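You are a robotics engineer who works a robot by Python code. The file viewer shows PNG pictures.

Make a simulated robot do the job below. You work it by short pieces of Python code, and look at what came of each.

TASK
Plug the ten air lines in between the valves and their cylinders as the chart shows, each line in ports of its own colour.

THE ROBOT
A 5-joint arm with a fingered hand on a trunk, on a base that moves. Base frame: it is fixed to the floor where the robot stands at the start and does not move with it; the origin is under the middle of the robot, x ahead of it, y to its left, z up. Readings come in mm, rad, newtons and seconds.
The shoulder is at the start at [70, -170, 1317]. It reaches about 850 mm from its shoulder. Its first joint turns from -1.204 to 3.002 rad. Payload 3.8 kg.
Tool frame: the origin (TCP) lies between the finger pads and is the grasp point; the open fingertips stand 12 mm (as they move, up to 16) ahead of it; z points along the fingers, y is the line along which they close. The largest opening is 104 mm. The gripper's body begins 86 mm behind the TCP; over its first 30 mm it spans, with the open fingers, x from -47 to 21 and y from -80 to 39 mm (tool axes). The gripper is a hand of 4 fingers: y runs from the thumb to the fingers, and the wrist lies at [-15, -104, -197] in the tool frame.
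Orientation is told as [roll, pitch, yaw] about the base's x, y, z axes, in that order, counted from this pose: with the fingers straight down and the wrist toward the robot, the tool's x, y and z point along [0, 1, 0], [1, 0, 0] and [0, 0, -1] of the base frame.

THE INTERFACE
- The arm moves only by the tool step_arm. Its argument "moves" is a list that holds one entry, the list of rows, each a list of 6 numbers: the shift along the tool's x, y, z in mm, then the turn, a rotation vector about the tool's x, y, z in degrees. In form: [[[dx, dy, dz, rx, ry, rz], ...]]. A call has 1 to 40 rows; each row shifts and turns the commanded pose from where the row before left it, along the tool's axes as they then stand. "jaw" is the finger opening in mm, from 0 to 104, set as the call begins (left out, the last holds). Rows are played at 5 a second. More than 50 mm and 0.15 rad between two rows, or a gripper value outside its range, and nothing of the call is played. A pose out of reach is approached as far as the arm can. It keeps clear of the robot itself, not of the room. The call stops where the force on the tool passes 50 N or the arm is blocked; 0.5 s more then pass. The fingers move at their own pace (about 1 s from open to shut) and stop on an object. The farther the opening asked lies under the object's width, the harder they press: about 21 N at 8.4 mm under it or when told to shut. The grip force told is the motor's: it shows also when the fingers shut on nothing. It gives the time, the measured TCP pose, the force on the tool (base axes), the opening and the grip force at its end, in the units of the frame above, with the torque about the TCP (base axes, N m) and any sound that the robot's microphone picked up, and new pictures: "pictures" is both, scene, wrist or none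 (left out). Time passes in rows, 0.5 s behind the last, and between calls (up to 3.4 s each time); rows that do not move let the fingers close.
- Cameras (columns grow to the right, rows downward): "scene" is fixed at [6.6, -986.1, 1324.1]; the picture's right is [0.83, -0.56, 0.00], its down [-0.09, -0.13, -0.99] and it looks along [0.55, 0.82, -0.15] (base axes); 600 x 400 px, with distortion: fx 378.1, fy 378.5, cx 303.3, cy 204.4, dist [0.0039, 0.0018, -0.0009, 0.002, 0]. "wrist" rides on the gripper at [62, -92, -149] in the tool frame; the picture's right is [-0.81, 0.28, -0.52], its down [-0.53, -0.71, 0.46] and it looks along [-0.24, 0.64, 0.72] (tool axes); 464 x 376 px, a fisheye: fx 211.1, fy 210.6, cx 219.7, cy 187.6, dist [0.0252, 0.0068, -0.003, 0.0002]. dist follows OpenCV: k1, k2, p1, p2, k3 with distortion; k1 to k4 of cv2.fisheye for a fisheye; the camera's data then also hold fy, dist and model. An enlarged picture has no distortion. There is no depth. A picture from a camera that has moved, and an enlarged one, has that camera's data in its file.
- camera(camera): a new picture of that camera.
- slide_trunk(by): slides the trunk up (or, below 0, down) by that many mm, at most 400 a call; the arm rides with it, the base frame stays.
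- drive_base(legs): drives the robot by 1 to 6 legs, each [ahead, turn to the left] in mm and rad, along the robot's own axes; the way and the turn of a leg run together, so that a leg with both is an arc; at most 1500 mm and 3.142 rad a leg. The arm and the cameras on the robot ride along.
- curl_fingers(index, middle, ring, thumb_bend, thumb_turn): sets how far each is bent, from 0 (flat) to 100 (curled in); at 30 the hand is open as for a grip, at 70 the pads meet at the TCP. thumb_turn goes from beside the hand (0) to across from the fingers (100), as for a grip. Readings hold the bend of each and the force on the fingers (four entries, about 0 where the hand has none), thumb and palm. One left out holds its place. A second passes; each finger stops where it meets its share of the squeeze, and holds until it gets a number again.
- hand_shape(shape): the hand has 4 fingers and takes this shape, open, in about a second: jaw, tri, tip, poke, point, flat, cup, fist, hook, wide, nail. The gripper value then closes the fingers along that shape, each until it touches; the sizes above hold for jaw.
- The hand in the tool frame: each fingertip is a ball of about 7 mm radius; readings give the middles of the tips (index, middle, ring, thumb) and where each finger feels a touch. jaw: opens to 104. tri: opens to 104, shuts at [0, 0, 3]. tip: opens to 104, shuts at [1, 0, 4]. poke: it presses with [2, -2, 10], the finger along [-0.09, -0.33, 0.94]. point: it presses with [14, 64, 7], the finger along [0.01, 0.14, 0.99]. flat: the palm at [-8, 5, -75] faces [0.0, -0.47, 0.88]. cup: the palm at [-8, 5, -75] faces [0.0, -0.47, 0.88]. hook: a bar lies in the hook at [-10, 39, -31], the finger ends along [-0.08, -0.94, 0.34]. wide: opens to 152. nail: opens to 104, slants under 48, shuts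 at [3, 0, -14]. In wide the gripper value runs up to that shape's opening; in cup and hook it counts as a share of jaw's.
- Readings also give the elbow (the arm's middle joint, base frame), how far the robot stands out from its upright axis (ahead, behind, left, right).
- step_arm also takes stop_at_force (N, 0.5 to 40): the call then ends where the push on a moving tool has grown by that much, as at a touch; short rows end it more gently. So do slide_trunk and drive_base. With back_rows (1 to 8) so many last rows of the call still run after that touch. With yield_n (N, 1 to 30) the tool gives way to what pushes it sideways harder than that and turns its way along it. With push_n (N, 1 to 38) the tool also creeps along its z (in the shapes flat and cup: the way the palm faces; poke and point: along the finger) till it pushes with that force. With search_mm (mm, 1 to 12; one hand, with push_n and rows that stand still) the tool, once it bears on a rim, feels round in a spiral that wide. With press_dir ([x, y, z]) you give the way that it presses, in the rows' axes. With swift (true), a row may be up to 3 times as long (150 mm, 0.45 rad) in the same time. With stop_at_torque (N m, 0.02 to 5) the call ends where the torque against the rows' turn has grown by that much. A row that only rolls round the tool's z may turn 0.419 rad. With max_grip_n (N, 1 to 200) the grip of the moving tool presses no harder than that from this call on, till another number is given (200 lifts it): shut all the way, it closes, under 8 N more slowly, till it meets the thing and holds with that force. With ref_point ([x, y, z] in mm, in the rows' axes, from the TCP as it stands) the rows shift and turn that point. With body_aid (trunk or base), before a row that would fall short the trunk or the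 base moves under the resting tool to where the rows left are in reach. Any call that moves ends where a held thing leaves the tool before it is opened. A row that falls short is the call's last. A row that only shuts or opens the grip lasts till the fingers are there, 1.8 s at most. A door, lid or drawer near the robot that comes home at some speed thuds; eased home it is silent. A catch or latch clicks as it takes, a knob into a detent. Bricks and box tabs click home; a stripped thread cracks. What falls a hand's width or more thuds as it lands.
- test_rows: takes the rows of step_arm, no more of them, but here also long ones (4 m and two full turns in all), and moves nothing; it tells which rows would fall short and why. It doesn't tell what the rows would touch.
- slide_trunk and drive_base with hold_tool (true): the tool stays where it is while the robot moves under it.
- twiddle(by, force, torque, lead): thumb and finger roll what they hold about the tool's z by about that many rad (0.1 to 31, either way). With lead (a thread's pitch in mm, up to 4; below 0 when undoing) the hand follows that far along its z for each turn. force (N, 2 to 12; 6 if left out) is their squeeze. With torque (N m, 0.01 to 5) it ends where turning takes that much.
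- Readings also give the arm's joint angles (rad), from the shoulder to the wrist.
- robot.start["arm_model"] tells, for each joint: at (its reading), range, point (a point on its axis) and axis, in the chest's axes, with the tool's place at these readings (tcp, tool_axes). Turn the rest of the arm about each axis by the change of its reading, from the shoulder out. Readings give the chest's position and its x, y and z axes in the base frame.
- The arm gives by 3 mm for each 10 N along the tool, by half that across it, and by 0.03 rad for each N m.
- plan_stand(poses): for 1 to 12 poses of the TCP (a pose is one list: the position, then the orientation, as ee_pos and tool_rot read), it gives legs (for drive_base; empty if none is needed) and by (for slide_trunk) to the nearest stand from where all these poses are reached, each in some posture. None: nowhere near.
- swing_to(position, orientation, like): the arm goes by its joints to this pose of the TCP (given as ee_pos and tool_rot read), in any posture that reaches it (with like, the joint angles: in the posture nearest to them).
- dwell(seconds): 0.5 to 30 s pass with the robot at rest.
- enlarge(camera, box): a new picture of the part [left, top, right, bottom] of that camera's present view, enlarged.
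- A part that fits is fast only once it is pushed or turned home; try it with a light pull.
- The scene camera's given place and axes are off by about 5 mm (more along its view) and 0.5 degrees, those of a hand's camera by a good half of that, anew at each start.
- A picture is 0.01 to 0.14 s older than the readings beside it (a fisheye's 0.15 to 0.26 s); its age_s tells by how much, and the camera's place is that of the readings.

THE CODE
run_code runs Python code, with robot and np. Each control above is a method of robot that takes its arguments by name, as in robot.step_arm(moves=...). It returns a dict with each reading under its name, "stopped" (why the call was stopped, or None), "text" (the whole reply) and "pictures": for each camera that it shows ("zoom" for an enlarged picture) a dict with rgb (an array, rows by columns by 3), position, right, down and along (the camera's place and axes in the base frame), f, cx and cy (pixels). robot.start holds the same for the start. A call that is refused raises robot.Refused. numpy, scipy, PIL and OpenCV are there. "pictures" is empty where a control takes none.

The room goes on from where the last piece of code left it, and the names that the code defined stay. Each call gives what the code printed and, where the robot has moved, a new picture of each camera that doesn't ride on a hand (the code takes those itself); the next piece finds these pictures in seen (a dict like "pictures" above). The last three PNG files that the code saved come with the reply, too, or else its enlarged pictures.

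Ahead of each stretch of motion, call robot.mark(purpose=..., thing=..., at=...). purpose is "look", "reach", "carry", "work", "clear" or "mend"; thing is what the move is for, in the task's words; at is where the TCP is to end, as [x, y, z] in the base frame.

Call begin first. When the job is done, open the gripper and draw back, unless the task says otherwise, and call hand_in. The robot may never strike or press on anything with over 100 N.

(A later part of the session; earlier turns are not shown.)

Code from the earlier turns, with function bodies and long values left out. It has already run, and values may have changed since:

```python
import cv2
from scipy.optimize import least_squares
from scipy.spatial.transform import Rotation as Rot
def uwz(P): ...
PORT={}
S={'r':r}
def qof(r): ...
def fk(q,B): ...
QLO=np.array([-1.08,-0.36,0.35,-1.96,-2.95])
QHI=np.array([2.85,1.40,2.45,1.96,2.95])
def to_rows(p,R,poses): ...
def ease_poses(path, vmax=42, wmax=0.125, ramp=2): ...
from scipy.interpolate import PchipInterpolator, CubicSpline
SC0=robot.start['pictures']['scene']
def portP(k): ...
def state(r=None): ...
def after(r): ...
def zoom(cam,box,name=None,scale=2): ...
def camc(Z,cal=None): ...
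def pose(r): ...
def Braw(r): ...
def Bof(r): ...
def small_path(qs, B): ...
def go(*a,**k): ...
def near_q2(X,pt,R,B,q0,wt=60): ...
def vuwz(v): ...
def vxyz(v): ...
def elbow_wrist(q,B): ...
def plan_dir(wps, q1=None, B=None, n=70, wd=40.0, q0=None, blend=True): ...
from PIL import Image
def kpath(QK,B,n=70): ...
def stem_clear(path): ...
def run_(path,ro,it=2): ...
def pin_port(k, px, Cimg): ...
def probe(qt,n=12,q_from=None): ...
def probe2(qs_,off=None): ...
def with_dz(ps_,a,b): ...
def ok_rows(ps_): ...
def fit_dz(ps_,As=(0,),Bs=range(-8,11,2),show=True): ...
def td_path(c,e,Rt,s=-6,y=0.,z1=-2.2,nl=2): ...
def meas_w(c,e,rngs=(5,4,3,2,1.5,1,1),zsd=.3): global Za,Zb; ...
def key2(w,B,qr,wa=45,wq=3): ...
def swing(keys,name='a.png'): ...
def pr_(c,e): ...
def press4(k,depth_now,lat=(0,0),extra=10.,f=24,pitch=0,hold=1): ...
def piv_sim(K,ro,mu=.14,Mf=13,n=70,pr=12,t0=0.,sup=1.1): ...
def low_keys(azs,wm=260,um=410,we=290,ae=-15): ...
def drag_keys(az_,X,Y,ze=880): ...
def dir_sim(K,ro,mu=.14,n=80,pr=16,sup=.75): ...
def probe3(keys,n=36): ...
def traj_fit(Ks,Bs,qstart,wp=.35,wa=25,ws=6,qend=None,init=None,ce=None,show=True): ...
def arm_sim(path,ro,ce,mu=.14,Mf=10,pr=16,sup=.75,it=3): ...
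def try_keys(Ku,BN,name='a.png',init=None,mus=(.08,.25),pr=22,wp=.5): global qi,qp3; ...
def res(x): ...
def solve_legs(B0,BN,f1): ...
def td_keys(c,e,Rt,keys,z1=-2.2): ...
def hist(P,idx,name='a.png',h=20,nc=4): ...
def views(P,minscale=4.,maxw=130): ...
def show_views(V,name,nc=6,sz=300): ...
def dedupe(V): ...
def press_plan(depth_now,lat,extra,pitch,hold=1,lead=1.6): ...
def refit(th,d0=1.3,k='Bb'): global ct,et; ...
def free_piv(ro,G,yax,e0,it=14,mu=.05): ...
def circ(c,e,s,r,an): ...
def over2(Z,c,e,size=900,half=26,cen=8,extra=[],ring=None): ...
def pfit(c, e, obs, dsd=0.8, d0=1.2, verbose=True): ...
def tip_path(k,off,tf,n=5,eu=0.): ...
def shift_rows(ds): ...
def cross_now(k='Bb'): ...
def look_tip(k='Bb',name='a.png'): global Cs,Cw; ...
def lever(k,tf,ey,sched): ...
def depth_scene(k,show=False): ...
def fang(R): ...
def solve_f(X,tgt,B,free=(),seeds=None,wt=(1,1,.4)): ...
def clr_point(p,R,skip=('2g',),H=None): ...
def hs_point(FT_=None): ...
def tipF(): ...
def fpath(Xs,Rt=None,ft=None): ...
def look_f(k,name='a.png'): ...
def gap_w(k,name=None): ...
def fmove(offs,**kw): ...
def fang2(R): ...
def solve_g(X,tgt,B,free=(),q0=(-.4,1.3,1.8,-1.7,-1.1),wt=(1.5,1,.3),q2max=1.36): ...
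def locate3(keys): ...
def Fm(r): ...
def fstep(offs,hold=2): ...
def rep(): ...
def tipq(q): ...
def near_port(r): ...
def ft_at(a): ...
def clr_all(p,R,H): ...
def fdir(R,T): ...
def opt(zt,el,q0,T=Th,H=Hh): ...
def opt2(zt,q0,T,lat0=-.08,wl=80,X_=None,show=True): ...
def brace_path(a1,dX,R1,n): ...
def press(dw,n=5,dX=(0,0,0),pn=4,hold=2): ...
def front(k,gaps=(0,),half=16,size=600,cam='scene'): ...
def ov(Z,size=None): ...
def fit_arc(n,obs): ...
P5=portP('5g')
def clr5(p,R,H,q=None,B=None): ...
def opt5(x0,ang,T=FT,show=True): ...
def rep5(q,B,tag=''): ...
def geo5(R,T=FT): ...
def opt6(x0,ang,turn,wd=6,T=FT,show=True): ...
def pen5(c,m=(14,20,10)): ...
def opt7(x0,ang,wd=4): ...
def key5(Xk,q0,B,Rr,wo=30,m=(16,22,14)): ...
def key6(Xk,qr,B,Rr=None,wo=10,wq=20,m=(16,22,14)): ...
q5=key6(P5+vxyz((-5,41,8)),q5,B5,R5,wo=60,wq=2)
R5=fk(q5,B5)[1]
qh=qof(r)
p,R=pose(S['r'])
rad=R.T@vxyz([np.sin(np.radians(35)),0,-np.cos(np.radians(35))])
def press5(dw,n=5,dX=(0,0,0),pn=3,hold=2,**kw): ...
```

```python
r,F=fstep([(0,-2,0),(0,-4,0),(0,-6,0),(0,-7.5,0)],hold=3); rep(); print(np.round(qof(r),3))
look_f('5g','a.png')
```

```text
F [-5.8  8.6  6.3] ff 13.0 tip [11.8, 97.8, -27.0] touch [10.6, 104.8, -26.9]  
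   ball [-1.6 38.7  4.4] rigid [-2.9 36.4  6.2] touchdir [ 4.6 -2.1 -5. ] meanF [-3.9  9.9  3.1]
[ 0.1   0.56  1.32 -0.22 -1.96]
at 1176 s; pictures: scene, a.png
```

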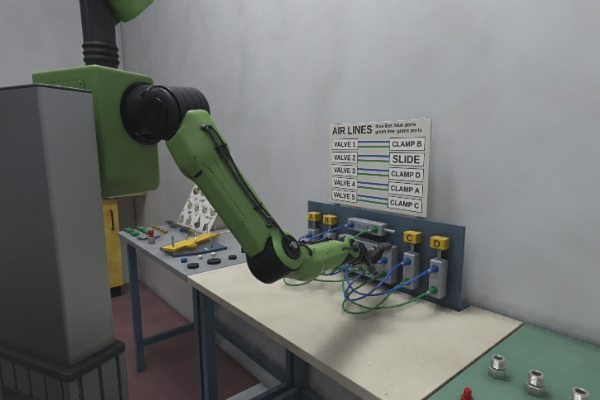

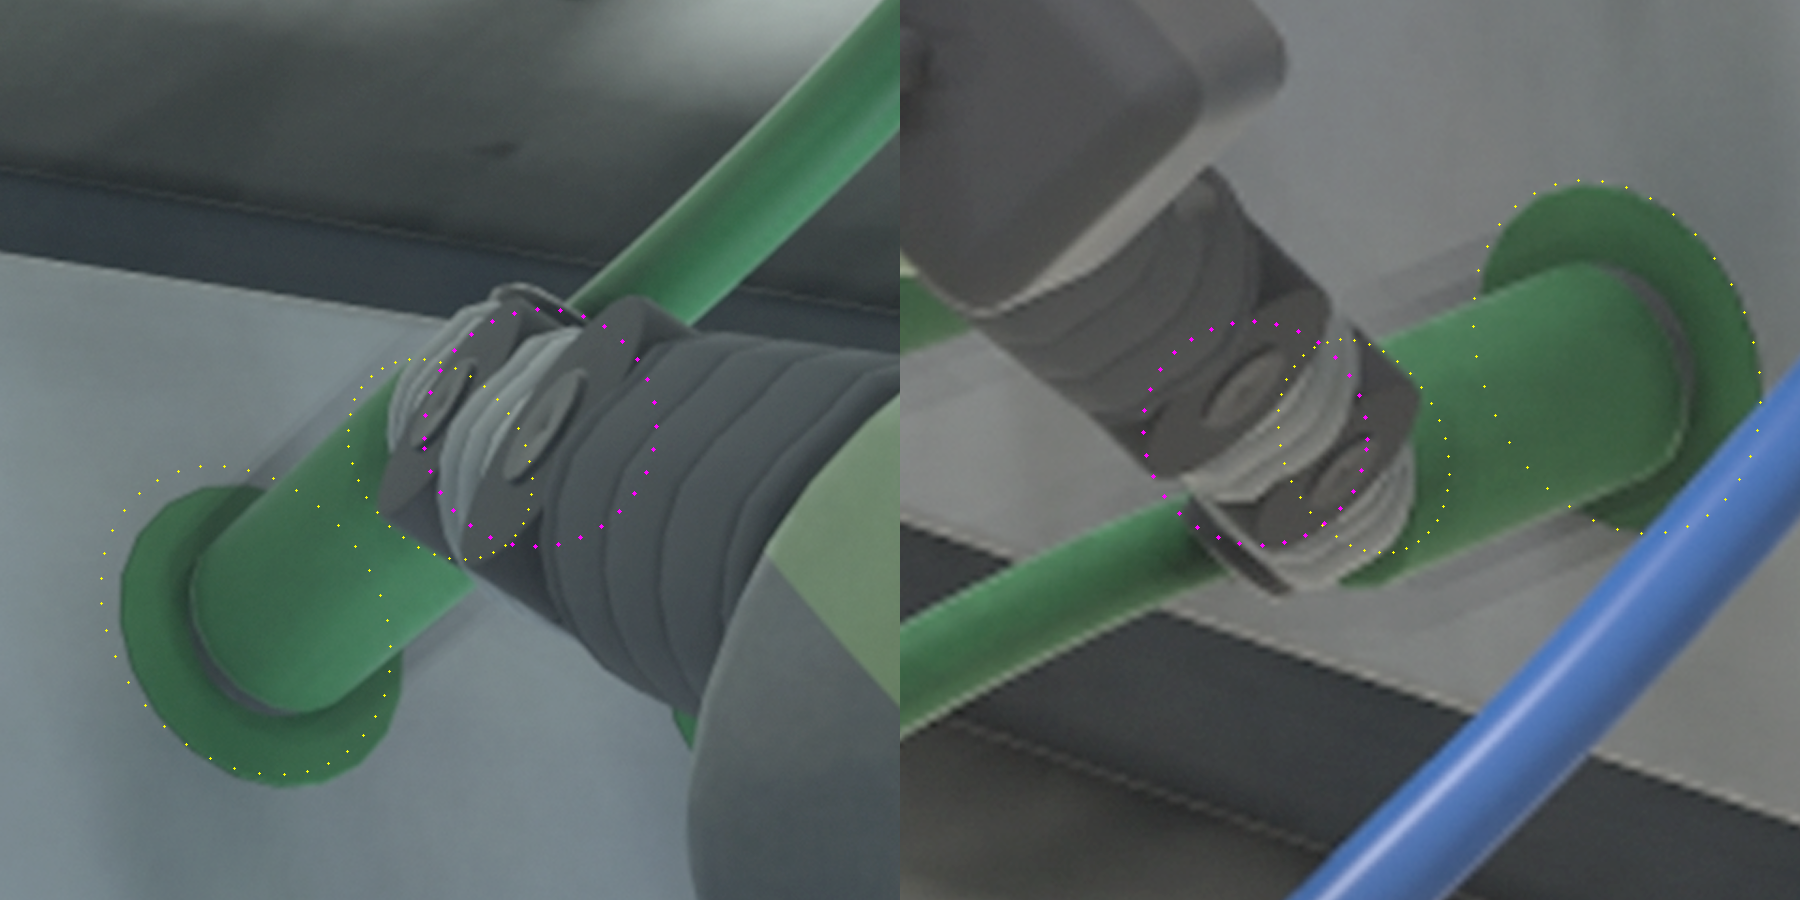

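```python
r=press5(6,n=5,dX=(-1.4,0,2.0),pn=2,hold=3)
look_f('5g','a.png')
```

```text
{}
None None [-2.9  9.8  2. ] [10.5, 0.0, 0.0, 0.0, 0.0, 0.0] [11.1, 100.6, -28.2]
   ball [-2.7 34.7  5.4] rigid [-6.4 32.1  9.4] touchdir [ 4.  -0.7 -5.4] meanF [-2.7  9.6  2.8]
at 1178 s; pictures: scene, a.png
```

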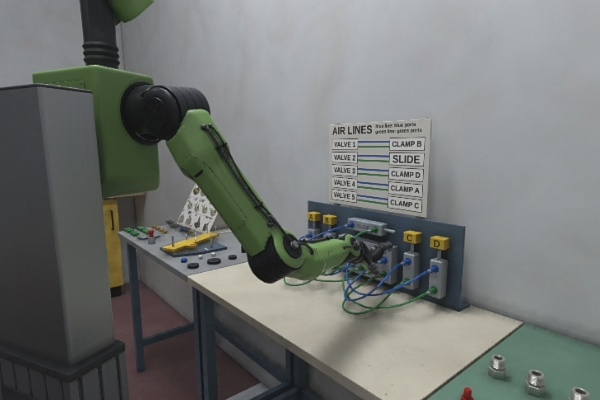

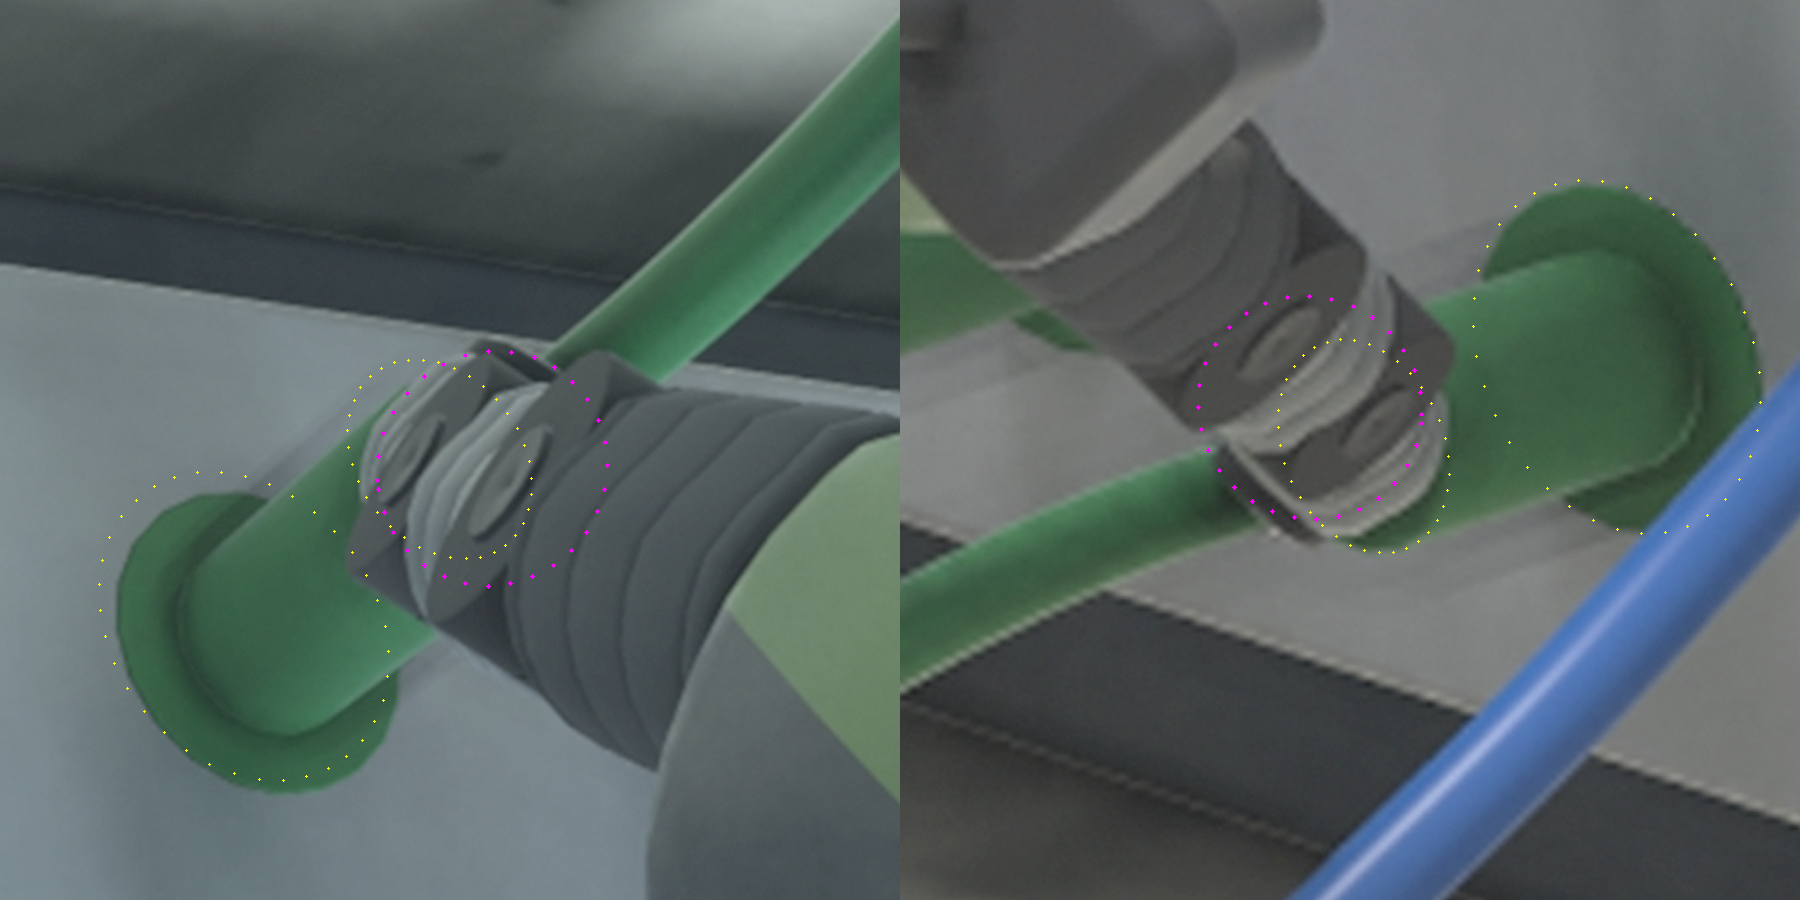

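```python
Image.fromarray(np.hstack([front('5g',(0,1.5)),front('5g',(0,1.5),cam='wrist'),front('Cg',(0,1.5))])).save('b.png')
```

```text
at 1178 s; pictures: b.png
```

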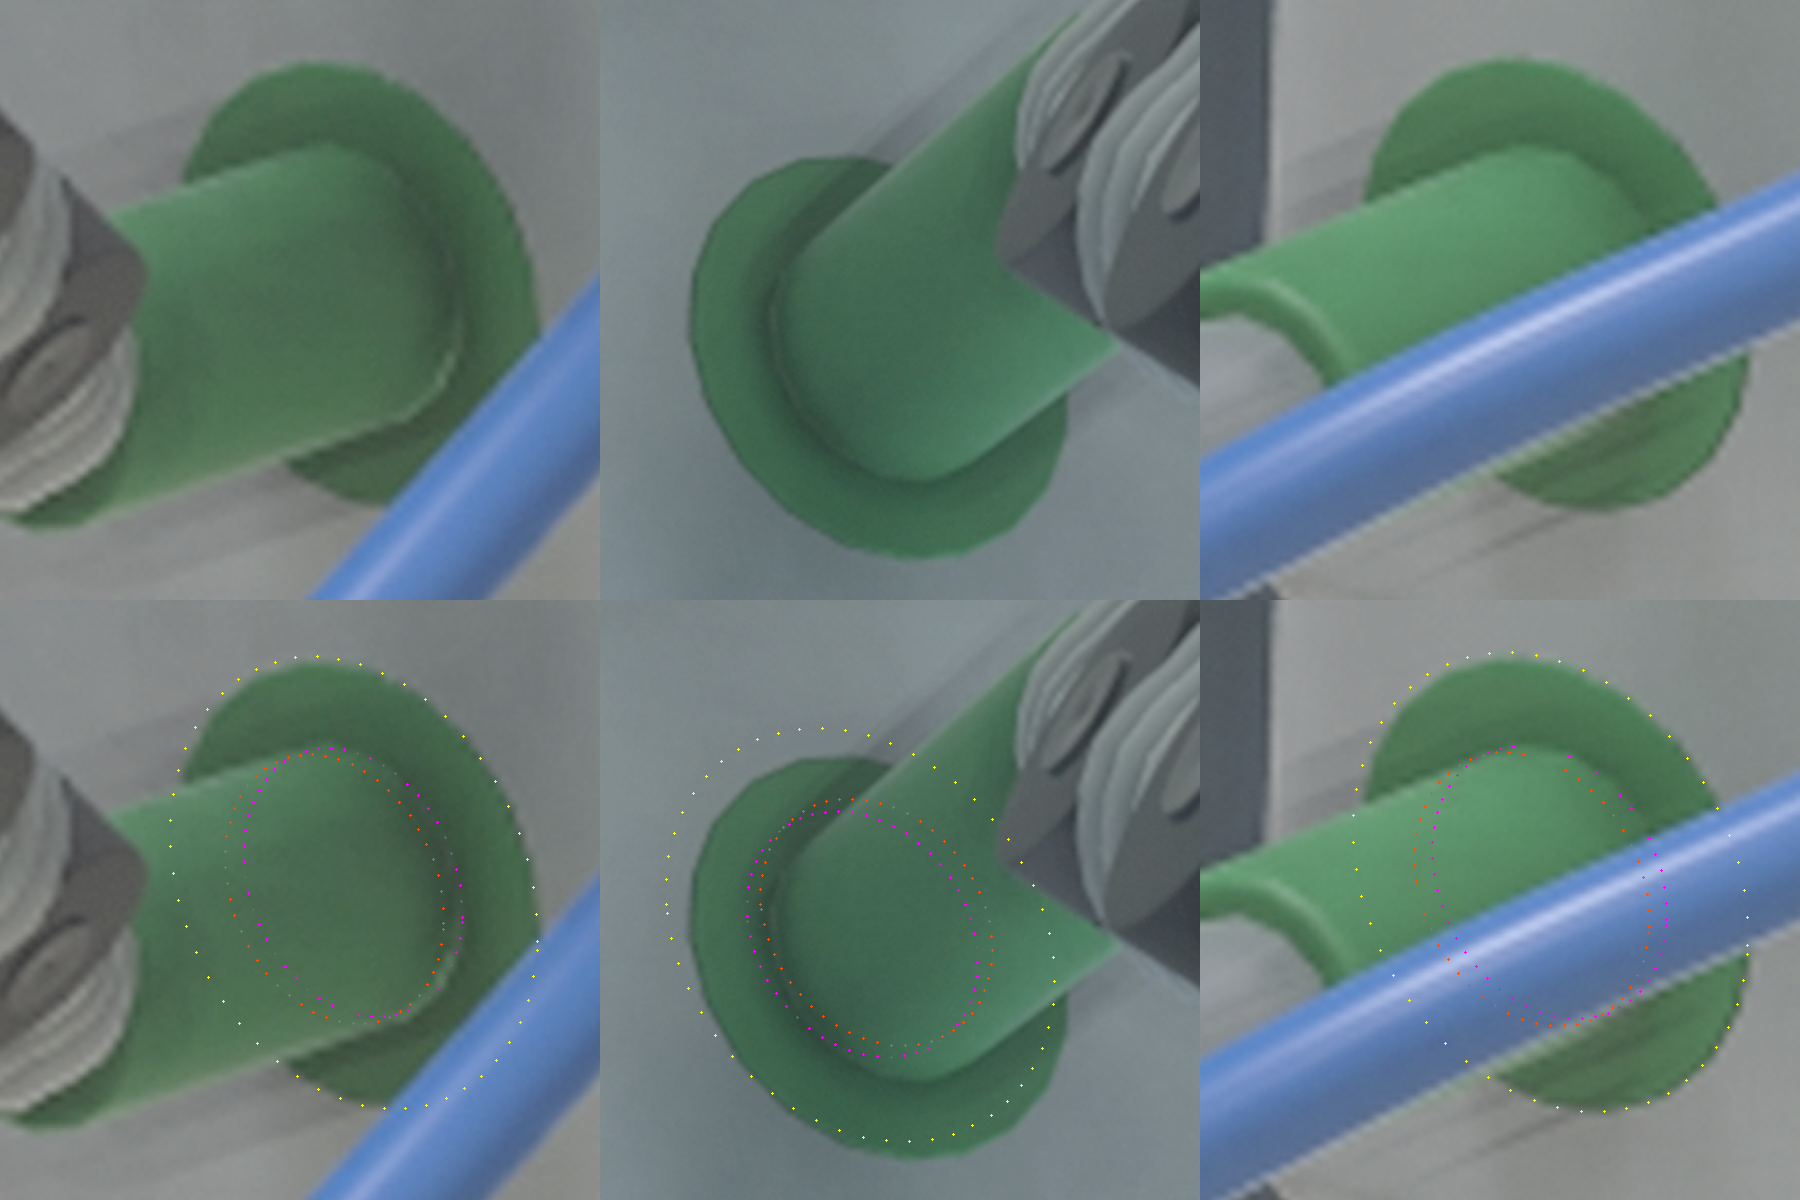

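```python
r=press5(7,n=4,dX=(-1.2,0,1.7),pn=2,hold=3)
Image.fromarray(np.hstack([front('5g',(0,1.5)),front('5g',(0,1.5),cam='wrist')])).save('b.png'); look_f('5g','a.png')
```

```text
{}
None None [ 0.1 11.4  1.7] [12.3, 0.1, 0.1, 0.0, 0.0, 0.1] [13.0, 100.6, -30.5]
   ball [-4.4 35.7  6.9] rigid [-6.8 30.9 12.5] touchdir [ 5.8  0.8 -6.5] meanF [-1.5 11.9  0.9]
at 1180 s; pictures: scene, b.png, a.png
```

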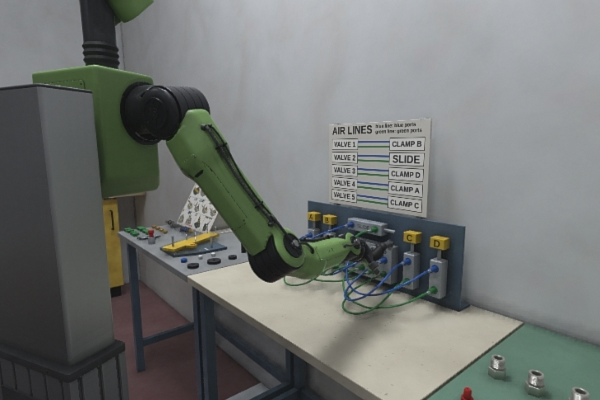

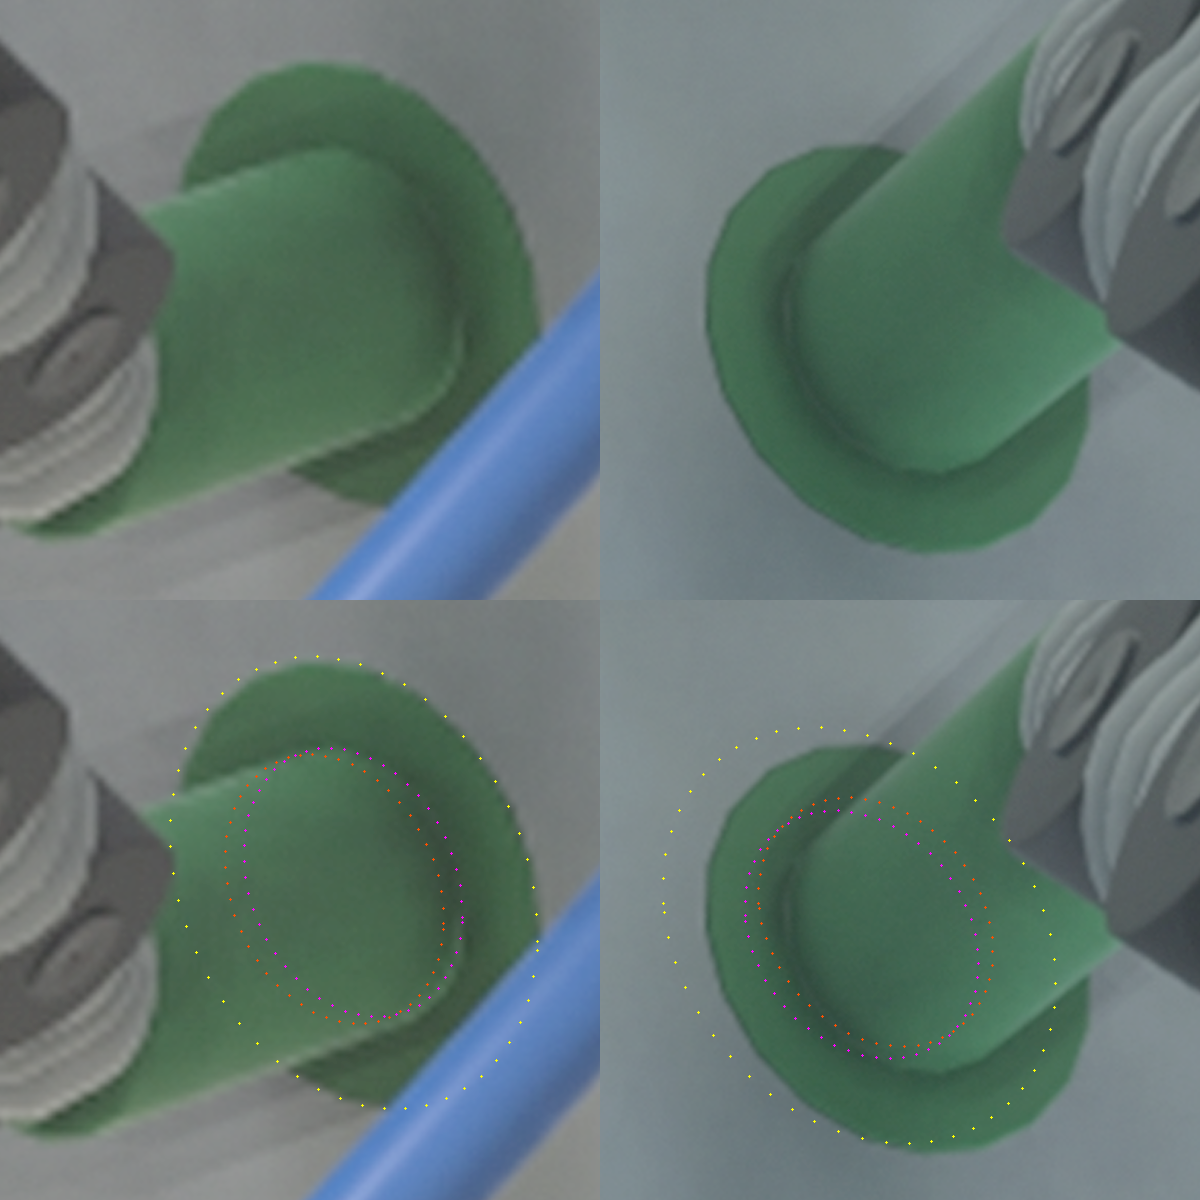

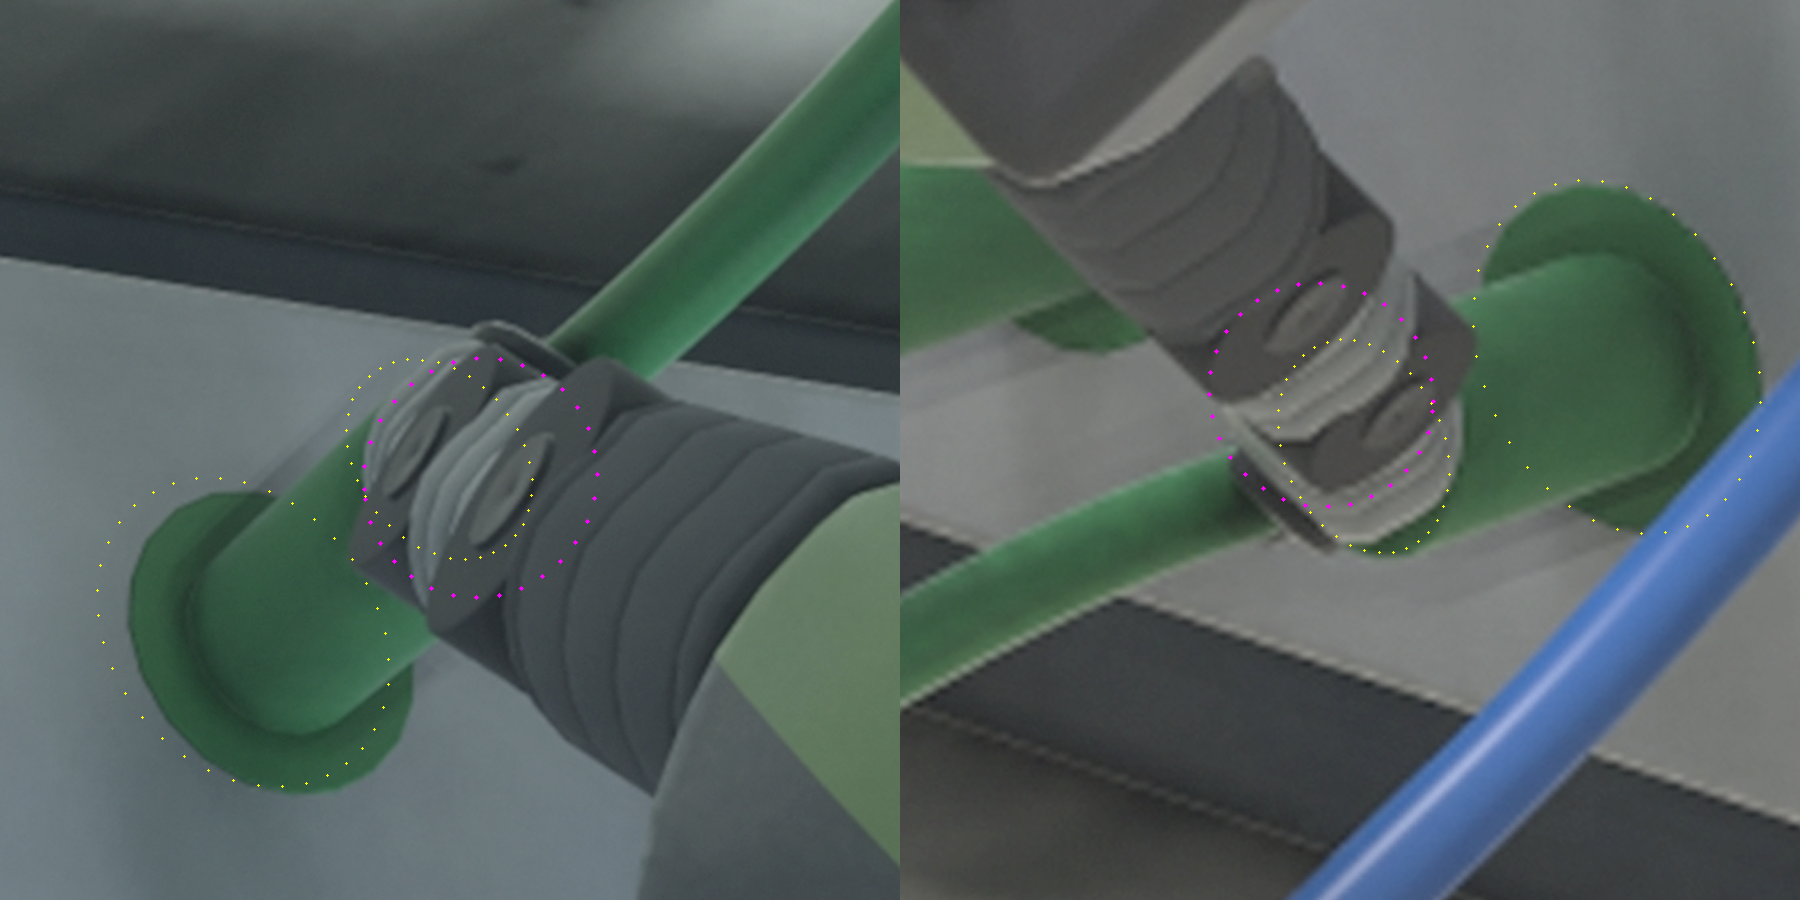

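```python
import re
t=robot.test_rows(moves=[[[0,0,0,0,0,0]]])['text']; print(t)
tips=np.array(eval(t[t.index('[['):t.index(']]')+2])); r=S['r']; p,R=pose(r); loc=np.array(r['fingertips'])
print([np.round(vuwz(a-(p+R@b)),1) for a,b in zip(tips,loc)])
```

```text
every row is in reach
fingertips at the last pose, as now bent (base frame): [[868.0, -170.0, 920.0], [812.0, -210.0, 1010.0], [806.0, -197.0, 1019.0], [851.0, -228.0, 1023.0]]
[array([ -6.9, -24.1,   6.6]), array([ -7.9, -21.6,   5. ]), array([ -7.2, -21.6,   5. ]), array([ -8.8, -20. ,   5.8])]
at 1180 s; pictures: scene
```

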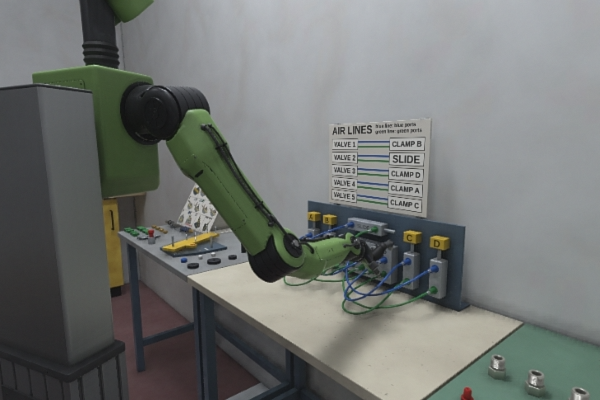

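```python
r=S['r']; B=Bof(r); q=qof(r); p,R=pose(r); off=vxyz([-6.5,-22.5,5.5])
QK=[q]
for o,s in [((-9.5,43,15),.05),((-15,58,28),.14),((-36,95,66),.42),((-48,115,97),.6)]:
    QK.append(key6(P5+vxyz(o),q5+(qh-q5)*s,B,R5,wo=30*(1-s)))
path=kpath(QK,B)
for q_ in plan_dir.Q[::9]: rep5(q_,B)
pre=[(p+off*(1-f),R) for f in np.linspace(0,1,8)[:-1]]
ps=ease_poses(pre+path,vmax=16,wmax=.07,ramp=3); rows=to_rows(p+off,R,ps); print(len(ps),robot.test_rows(moves=[rows])['text'])
robot.mark(purpose='clear',thing='green plug in valve 5',at=[float(x) for x in path[-1][0]])
r=go(ps,start=(p+off,R)); after(r); rep()
Image.fromarray(np.hstack([front('5g',(0,1.5)),front('2g',(0,1.5))])).save('b.png')
```

```text
[ 0.11  0.57  1.33 -0.23 -1.94] ball [-99.  31. 919.] {'5b': (17, 2), '5bCb': (13, 3)}
 [ 0.03  0.61  1.4  -0.23 -1.88] ball [-103.   47.  924.] {'5bCb': (13, 2), '2gSg': (20, 25)}
 [-0.02  0.66  1.49 -0.28 -1.84] ball [-107.   59.  937.] {'5b': (20, 0), '5bCb': (11, 0), '2gSg': (20, 25)}
 [-0.04  0.69  1.58 -0.37 -1.84] ball [-110.   67.  949.] {'5bCb': (12, 0), '2gSg': (17, 21)}
 [-0.06  0.71  1.67 -0.51 -1.85] ball [-117.   79.  957.] {'2gSg': (17, 21)}
 [-0.08  0.73  1.75 -0.66 -1.86] ball [-125.   90.  966.] {}
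 [-0.08  0.76  1.83 -0.77 -1.87] ball [-130.   99.  980.] {}
 [-0.08  0.78  1.9  -0.88 -1.89] ball [-136.  109.  994.] {}
13 would fall short: row 3 (row 3: the arm can't take that pose from this posture; short by 14.0 mm and 0.017 rad; the last pose is in reach with the trunk moved by -100.0 mm; with body_aid the robot looks for a place from which the rows are in reach)
fingertips at the last pose, as now bent (base frame): [[763.0, -217.0, 995.0], [716.0, -224.0, 1098.0], [712.0, -208.0, 1104.0], [756.0, -241.0, 1112.0]]
Traceback (most recent call last):
  File "code885", line 10, in <module>
    r=go(ps,start=(p+off,R)); after(r); rep()
  File "code104", line 7, in go
    return _go(*a,**k)
  File "code66", line 6, in go
    if not t.startswith('every row'): raise RuntimeError(t)
                                      ^^^^^^^^^^^^^^^^^^^^^
RuntimeError: would fall short: row 3 (row 3: the arm can't take that pose from this posture; short by 14.0 mm and 0.017 rad; the last pose is in reach with the trunk moved by -100.0 mm; with body_aid the robot looks for a place from which the rows are in reach)
fingertips at the last pose, as now bent (base frame): [[763.0, -217.0, 995.0], [716.0, -224.0, 1098.0], [712.0, -208.0, 1104.0], [756.0, -241.0, 1112.0]]
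at 1180 s; pictures: scene
```

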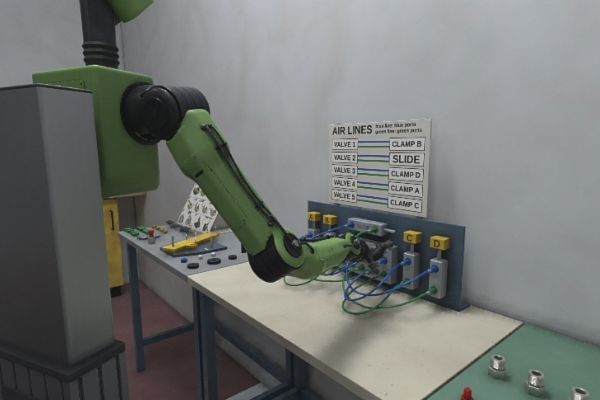

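```python
def cmd_pose():
    loc=np.array(S['r']['fingertips']); A=[];Bq=[]
    for d in ([0,0,0],[0,0,-600],[0,-600,0],[600,0,0],[-600,0,0],[0,600,0]):
        t=robot.test_rows(moves=[[list(map(float,d))+[0.,0.,0.]]])['text']; m=re.search(r'\(base frame\): (\[\[.*\]\])',t)
        if m: A.append(loc+d); Bq.append(np.array(eval(m.group(1))))
    A=np.vstack(A); Bq=np.vstack(Bq); Rk=Rot.align_vectors(Bq-Bq.mean(0),A-A.mean(0))[0].as_matrix(); pk=Bq.mean(0)-Rk@A.mean(0)
    print('n',len(A),'resid',np.abs(A@Rk.T+pk-Bq).max().round(1)); return pk,Rk
pc,Rc=cmd_pose(); p,R=pose(S['r']); print(np.round(vuwz(pc-p),1),np.round(np.degrees(vuwz(Rot.from_matrix(Rc@R.T).as_rotvec())),2))
Br=Braw(S['r']); print(Br,B)
def fitq(pk,Rk,B,q0): 
    s=least_squares(lambda q: np.r_[fk(q,B)[0]-pk,200*Rot.from_matrix(fk(q,B)[1]@Rk.T).as_rotvec()],q0); return s.x,np.round(s.fun,1)
print(fitq(pc,Rc,B,q)); print(fitq(p,R,B,q))
```

```text
n 24 resid 0.9
[ -8.2 -21.    6.6] [-1.88 -0.32 -0.45]
[  73.5  -117.      0.56 1387.  ] [  73.66 -115.84    0.56 1386.12]
(array([ 0.17,  0.57,  1.23, -0.17, -1.96]), array([-0.3,  0.1, -0.1, -0.1, -0.8, -1. ]))
(array([ 0.11,  0.57,  1.33, -0.23, -1.94]), array([-0. ,  0. , -0. , -0. , -0.1, -0.1]))
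at 1180 s; pictures: scene
```

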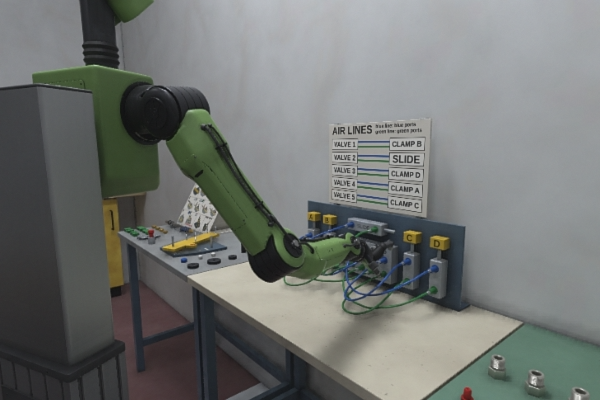

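```python
qc=fitq(pc,Rc,B,q)[0]
qu=key6(P5+vxyz((-8.5,31,14)),q,B,R,wo=30)   # unloaded, a hair off the ferrule
qs=np.array([qc,qu]+QK[1:]); Pq=np.array([fk(x,B)[0] for x in qs]); d=np.r_[0,np.cumsum(np.linalg.norm(np.diff(Pq,axis=0),axis=1)+100*np.linalg.norm(np.diff(qs,axis=0),axis=1))]
Qd=PchipInterpolator(d,qs)(np.linspace(0,d[-1],70)); out=[fk(x,B) for x in Qd]; dp=pc-out[0][0]; dR=Rot.from_matrix(Rc@out[0][1].T).as_rotvec()
path=[(a+dp*(1-i/69),Rot.from_rotvec(dR*(1-i/69)).as_matrix()@b) for i,(a,b) in enumerate(out)]
ps=ease_poses(path,vmax=17,wmax=.08,ramp=3); print(len(ps))
robot.mark(purpose='clear',thing='green plug in valve 5',at=[float(x) for x in path[-1][0]])
r=go(ps,start=(pc,Rc)); after(r); rep(); print(r.get('heard'))
Image.fromarray(np.hstack([front('5g',(0,1.5)),front('5g',(0,1.5),cam='wrist')])).save('b.png')
Image.fromarray(r['W']['rgb']).resize((928,752)).save('c.png')
```

```text
12
t 1183.0 stop: None uwz [-156.41  108.5  1101.71] F(u,w,z) [-0.24  0.53 -0.3 ] w 101.9 gf 0.1 q [-0.09  0.79  1.95 -0.96 -1.9 ] zs 1386.0 {}
   err(u,w,z) [0.98 0.04 0.06] deg [ 0.01 -0.04  0.1 ] 12 rows
t 1183.0 stop: None uwz [-156.41  108.5  1101.71] F(u,w,z) [-0.24  0.53 -0.3 ] w 101.9 gf 0.1 q [-0.09  0.79  1.95 -0.96 -1.9 ] zs 1386.0 {}
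   B [75.939, -115.814, 0.557, 1385.912]
   ball [-45.8 118.   94.6] rigid [-47.  114.9  97. ] touchdir None meanF None
None
at 1183 s; pictures: scene, b.png, c.png
```

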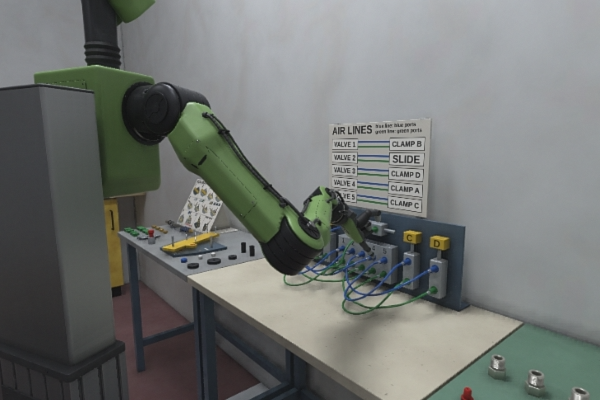

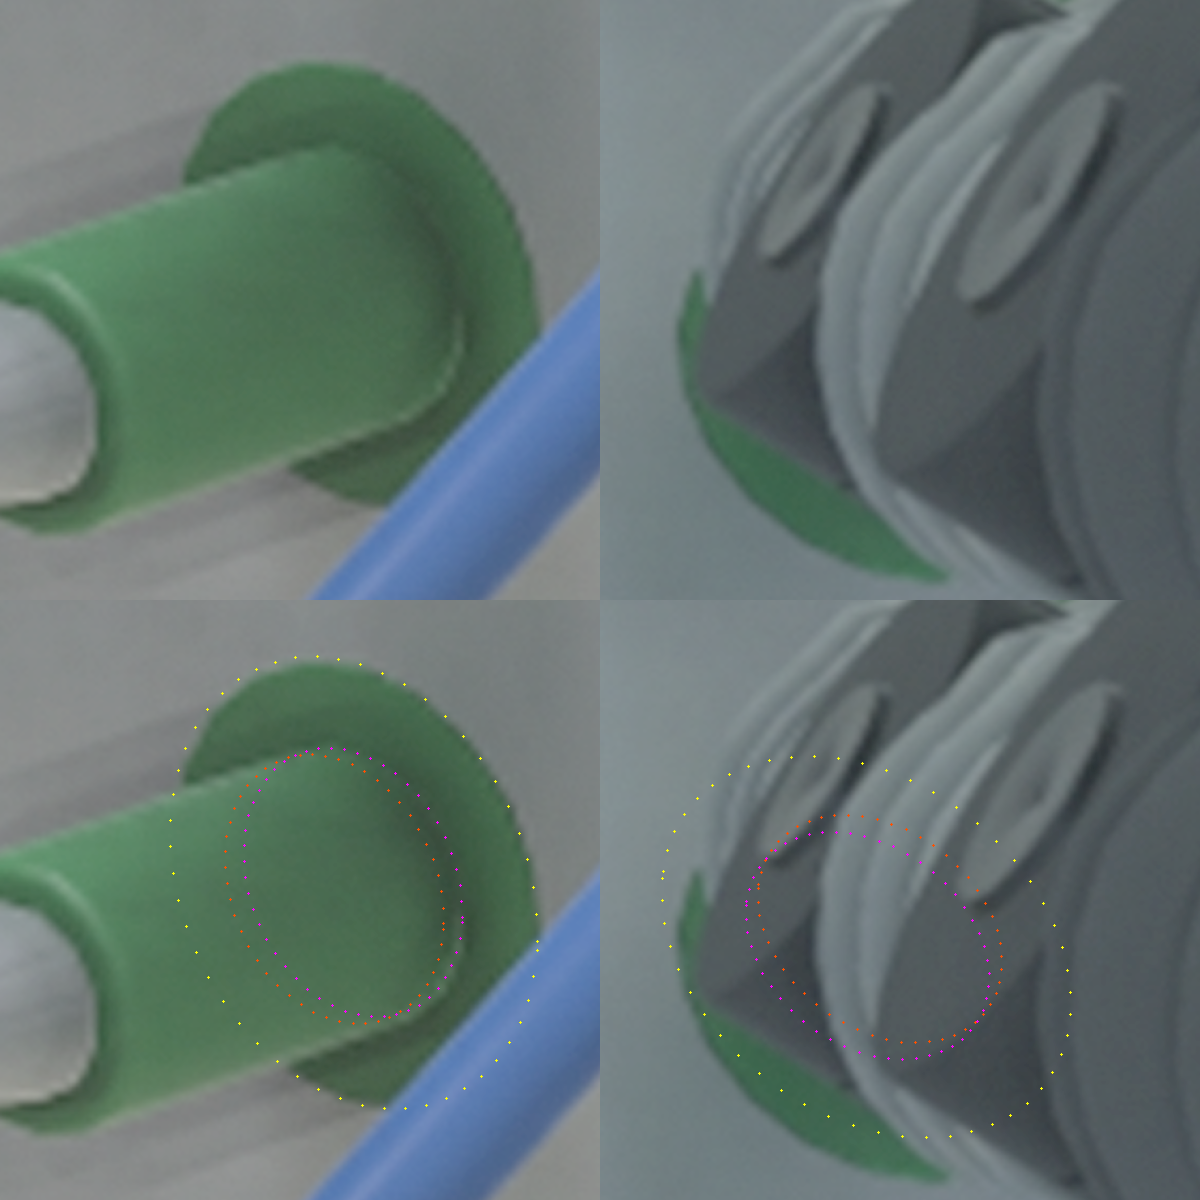

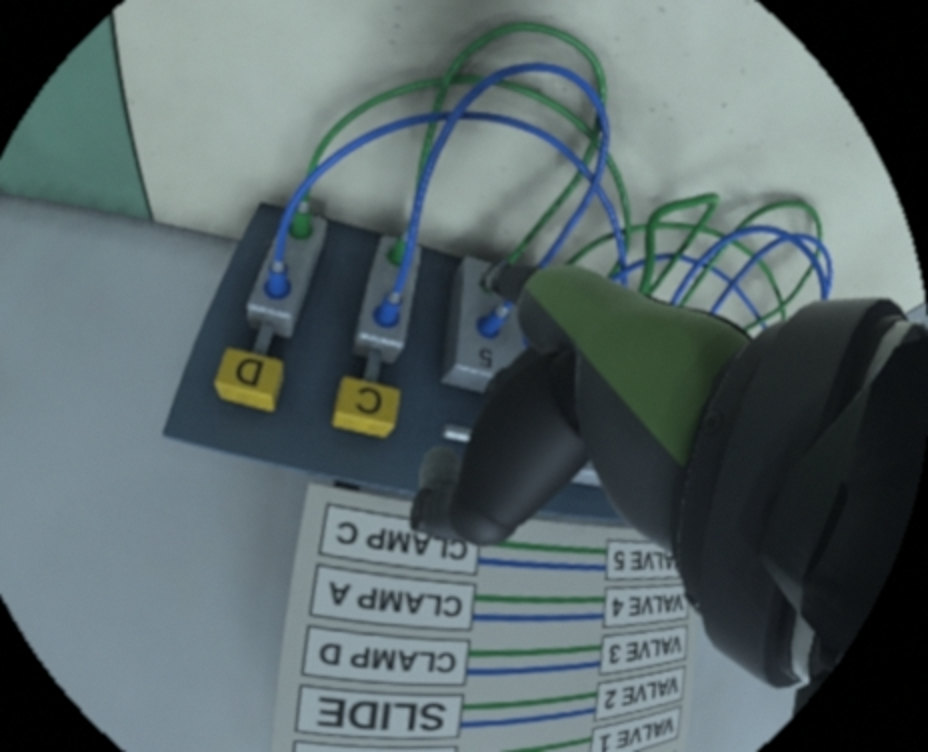

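```python
r=S['r']; B=Bof(r); q0=qof(r); oc=camc(SC0)[0]
def occl(q):
    J=elbow_wrist(q,B); p,R=fk(q,B); pts=[J[1]+(J[2]-J[1])*f for f in np.linspace(0,1,6)]+[J[2]+(J[3]-J[2])*f for f in np.linspace(0,1,5)]+[p+R@np.array([0,0,-60.]),p]; m=1e9
    for k in PORT:
        d=portP(k)-oc; d/=np.linalg.norm(d); m=min(m,min(np.linalg.norm(np.cross(x-oc,d)) for x in pts))
    return m
def resq(q):
    p,R=fk(q,B); u=uwz(p); return np.r_[max(0,92-occl(q)),max(0,215-u[1]),max(0,1220-u[2]),(q-q0)*15]
s=least_squares(resq,np.array([0,1.,2.2,-1.4,-1.9]),bounds=(QLO+.12,QHI-.12)); qe=s.x; print(np.round(qe,2),np.round(uwz(fk(qe,B)[0])),round(occl(qe)))
path=kpath([q0,(q0+qe)/2,qe],B)
for q_ in plan_dir.Q[::12]: rep5(q_,B)
ps=ease_poses(path,vmax=26,wmax=.09,ramp=3); print(len(ps),ok_rows(ps))
```

```text
[-0.22  1.24  2.31 -1.84 -1.56] [-277.  212. 1224.] 88
 [-0.09  0.79  1.95 -0.96 -1.9 ] ball [-139.  115. 1003.] {}
 [-0.11  0.88  2.02 -1.12 -1.83] ball [-172.  131. 1018.] {}
 [-0.14  0.96  2.08 -1.28 -1.77] ball [-203.  148. 1036.] {}
 [-0.16  1.03  2.14 -1.43 -1.72] ball [-231.  167. 1057.] {}
 [-0.18  1.11  2.2  -1.59 -1.66] ball [-255.  186. 1081.] {}
 [-0.2   1.18  2.26 -1.73 -1.6 ] ball [-276.  207. 1106.] {}
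11 True
at 1183 s; pictures: scene
```

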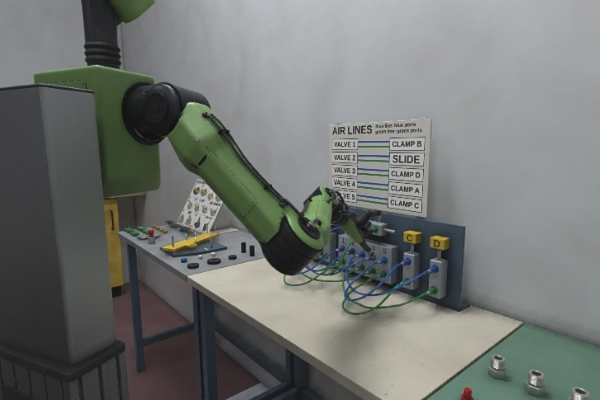

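```python
robot.mark(purpose='clear',thing='the air lines',at=[float(x) for x in path[-1][0]])
r=go(ps+[ps[-1]]*3,jaw=104); after(r); state(); print(r['shape'],r['gripper_width'],r.get('heard'))
Z=zoom('scene',[275,205,465,335],'a.png')
ims=[];res_={}
for k in ['1b','2b','3b','4b','5b','1g','2g','3g','4g','5g','Ab','Bb','Sb','Cb','Db','Ag','Bg','Sg','Cg','Dg']:
    g,dz,im=depth_scene(k); res_[k]=round(float(g),1); im=im.copy(); cv2.putText(im,k,(8,30),0,1,(255,255,0),2); ims.append(im)
print(res_)
Image.fromarray(np.vstack([np.hstack(ims[i:i+5]) for i in range(0,20,5)])).save('b.png')
Image.fromarray(r['W']['rgb']).resize((928,752)).save('c.png')
```

```text
t 1186.7 stop: None uwz [-278.08  211.87 1224.56] F(u,w,z) [ 0.57 -0.26  0.  ] w 103.2 gf 0.0 q [-0.21  1.23  2.31 -1.85 -1.57] zs 1386.0 {}
   err(u,w,z) [-0.97 -0.53  0.6 ] deg [ 0.06  0.05 -0.05] 14 rows
t 1186.7 stop: None uwz [-278.08  211.87 1224.56] F(u,w,z) [ 0.57 -0.26  0.  ] w 103.2 gf 0.0 q [-0.21  1.23  2.31 -1.85 -1.57] zs 1386.0 {}
   B [77.124, -117.512, 0.557, 1385.354]
   tips [0.5, 57.6, 1.7] [0.1, -59.1, 1.8] ff [0.0, 0.0, 0.0, 0.1, 0.0, 0.0] bend [30.0, 93.0, 95.0, 29.0, 97.0] touch None T [-0.01, -0.03, -0.01]
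nail 103.2 None
{'1b': -0.3, '2b': -0.6, '3b': -0.5, '4b': 0.9, '5b': 0.1, '1g': -0.7, '2g': -0.0, '3g': -0.1, '4g': 0.1, '5g': 0.4, 'Ab': -1.2, 'Bb': 0.2, 'Sb': 0.5, 'Cb': -0.3, 'Db': 0.7, 'Ag': -0.8, 'Bg': 0.4, 'Sg': -0.2, 'Cg': -0.9, 'Dg': 0.5}
at 1187 s; pictures: scene, a.png, b.png, c.png
```

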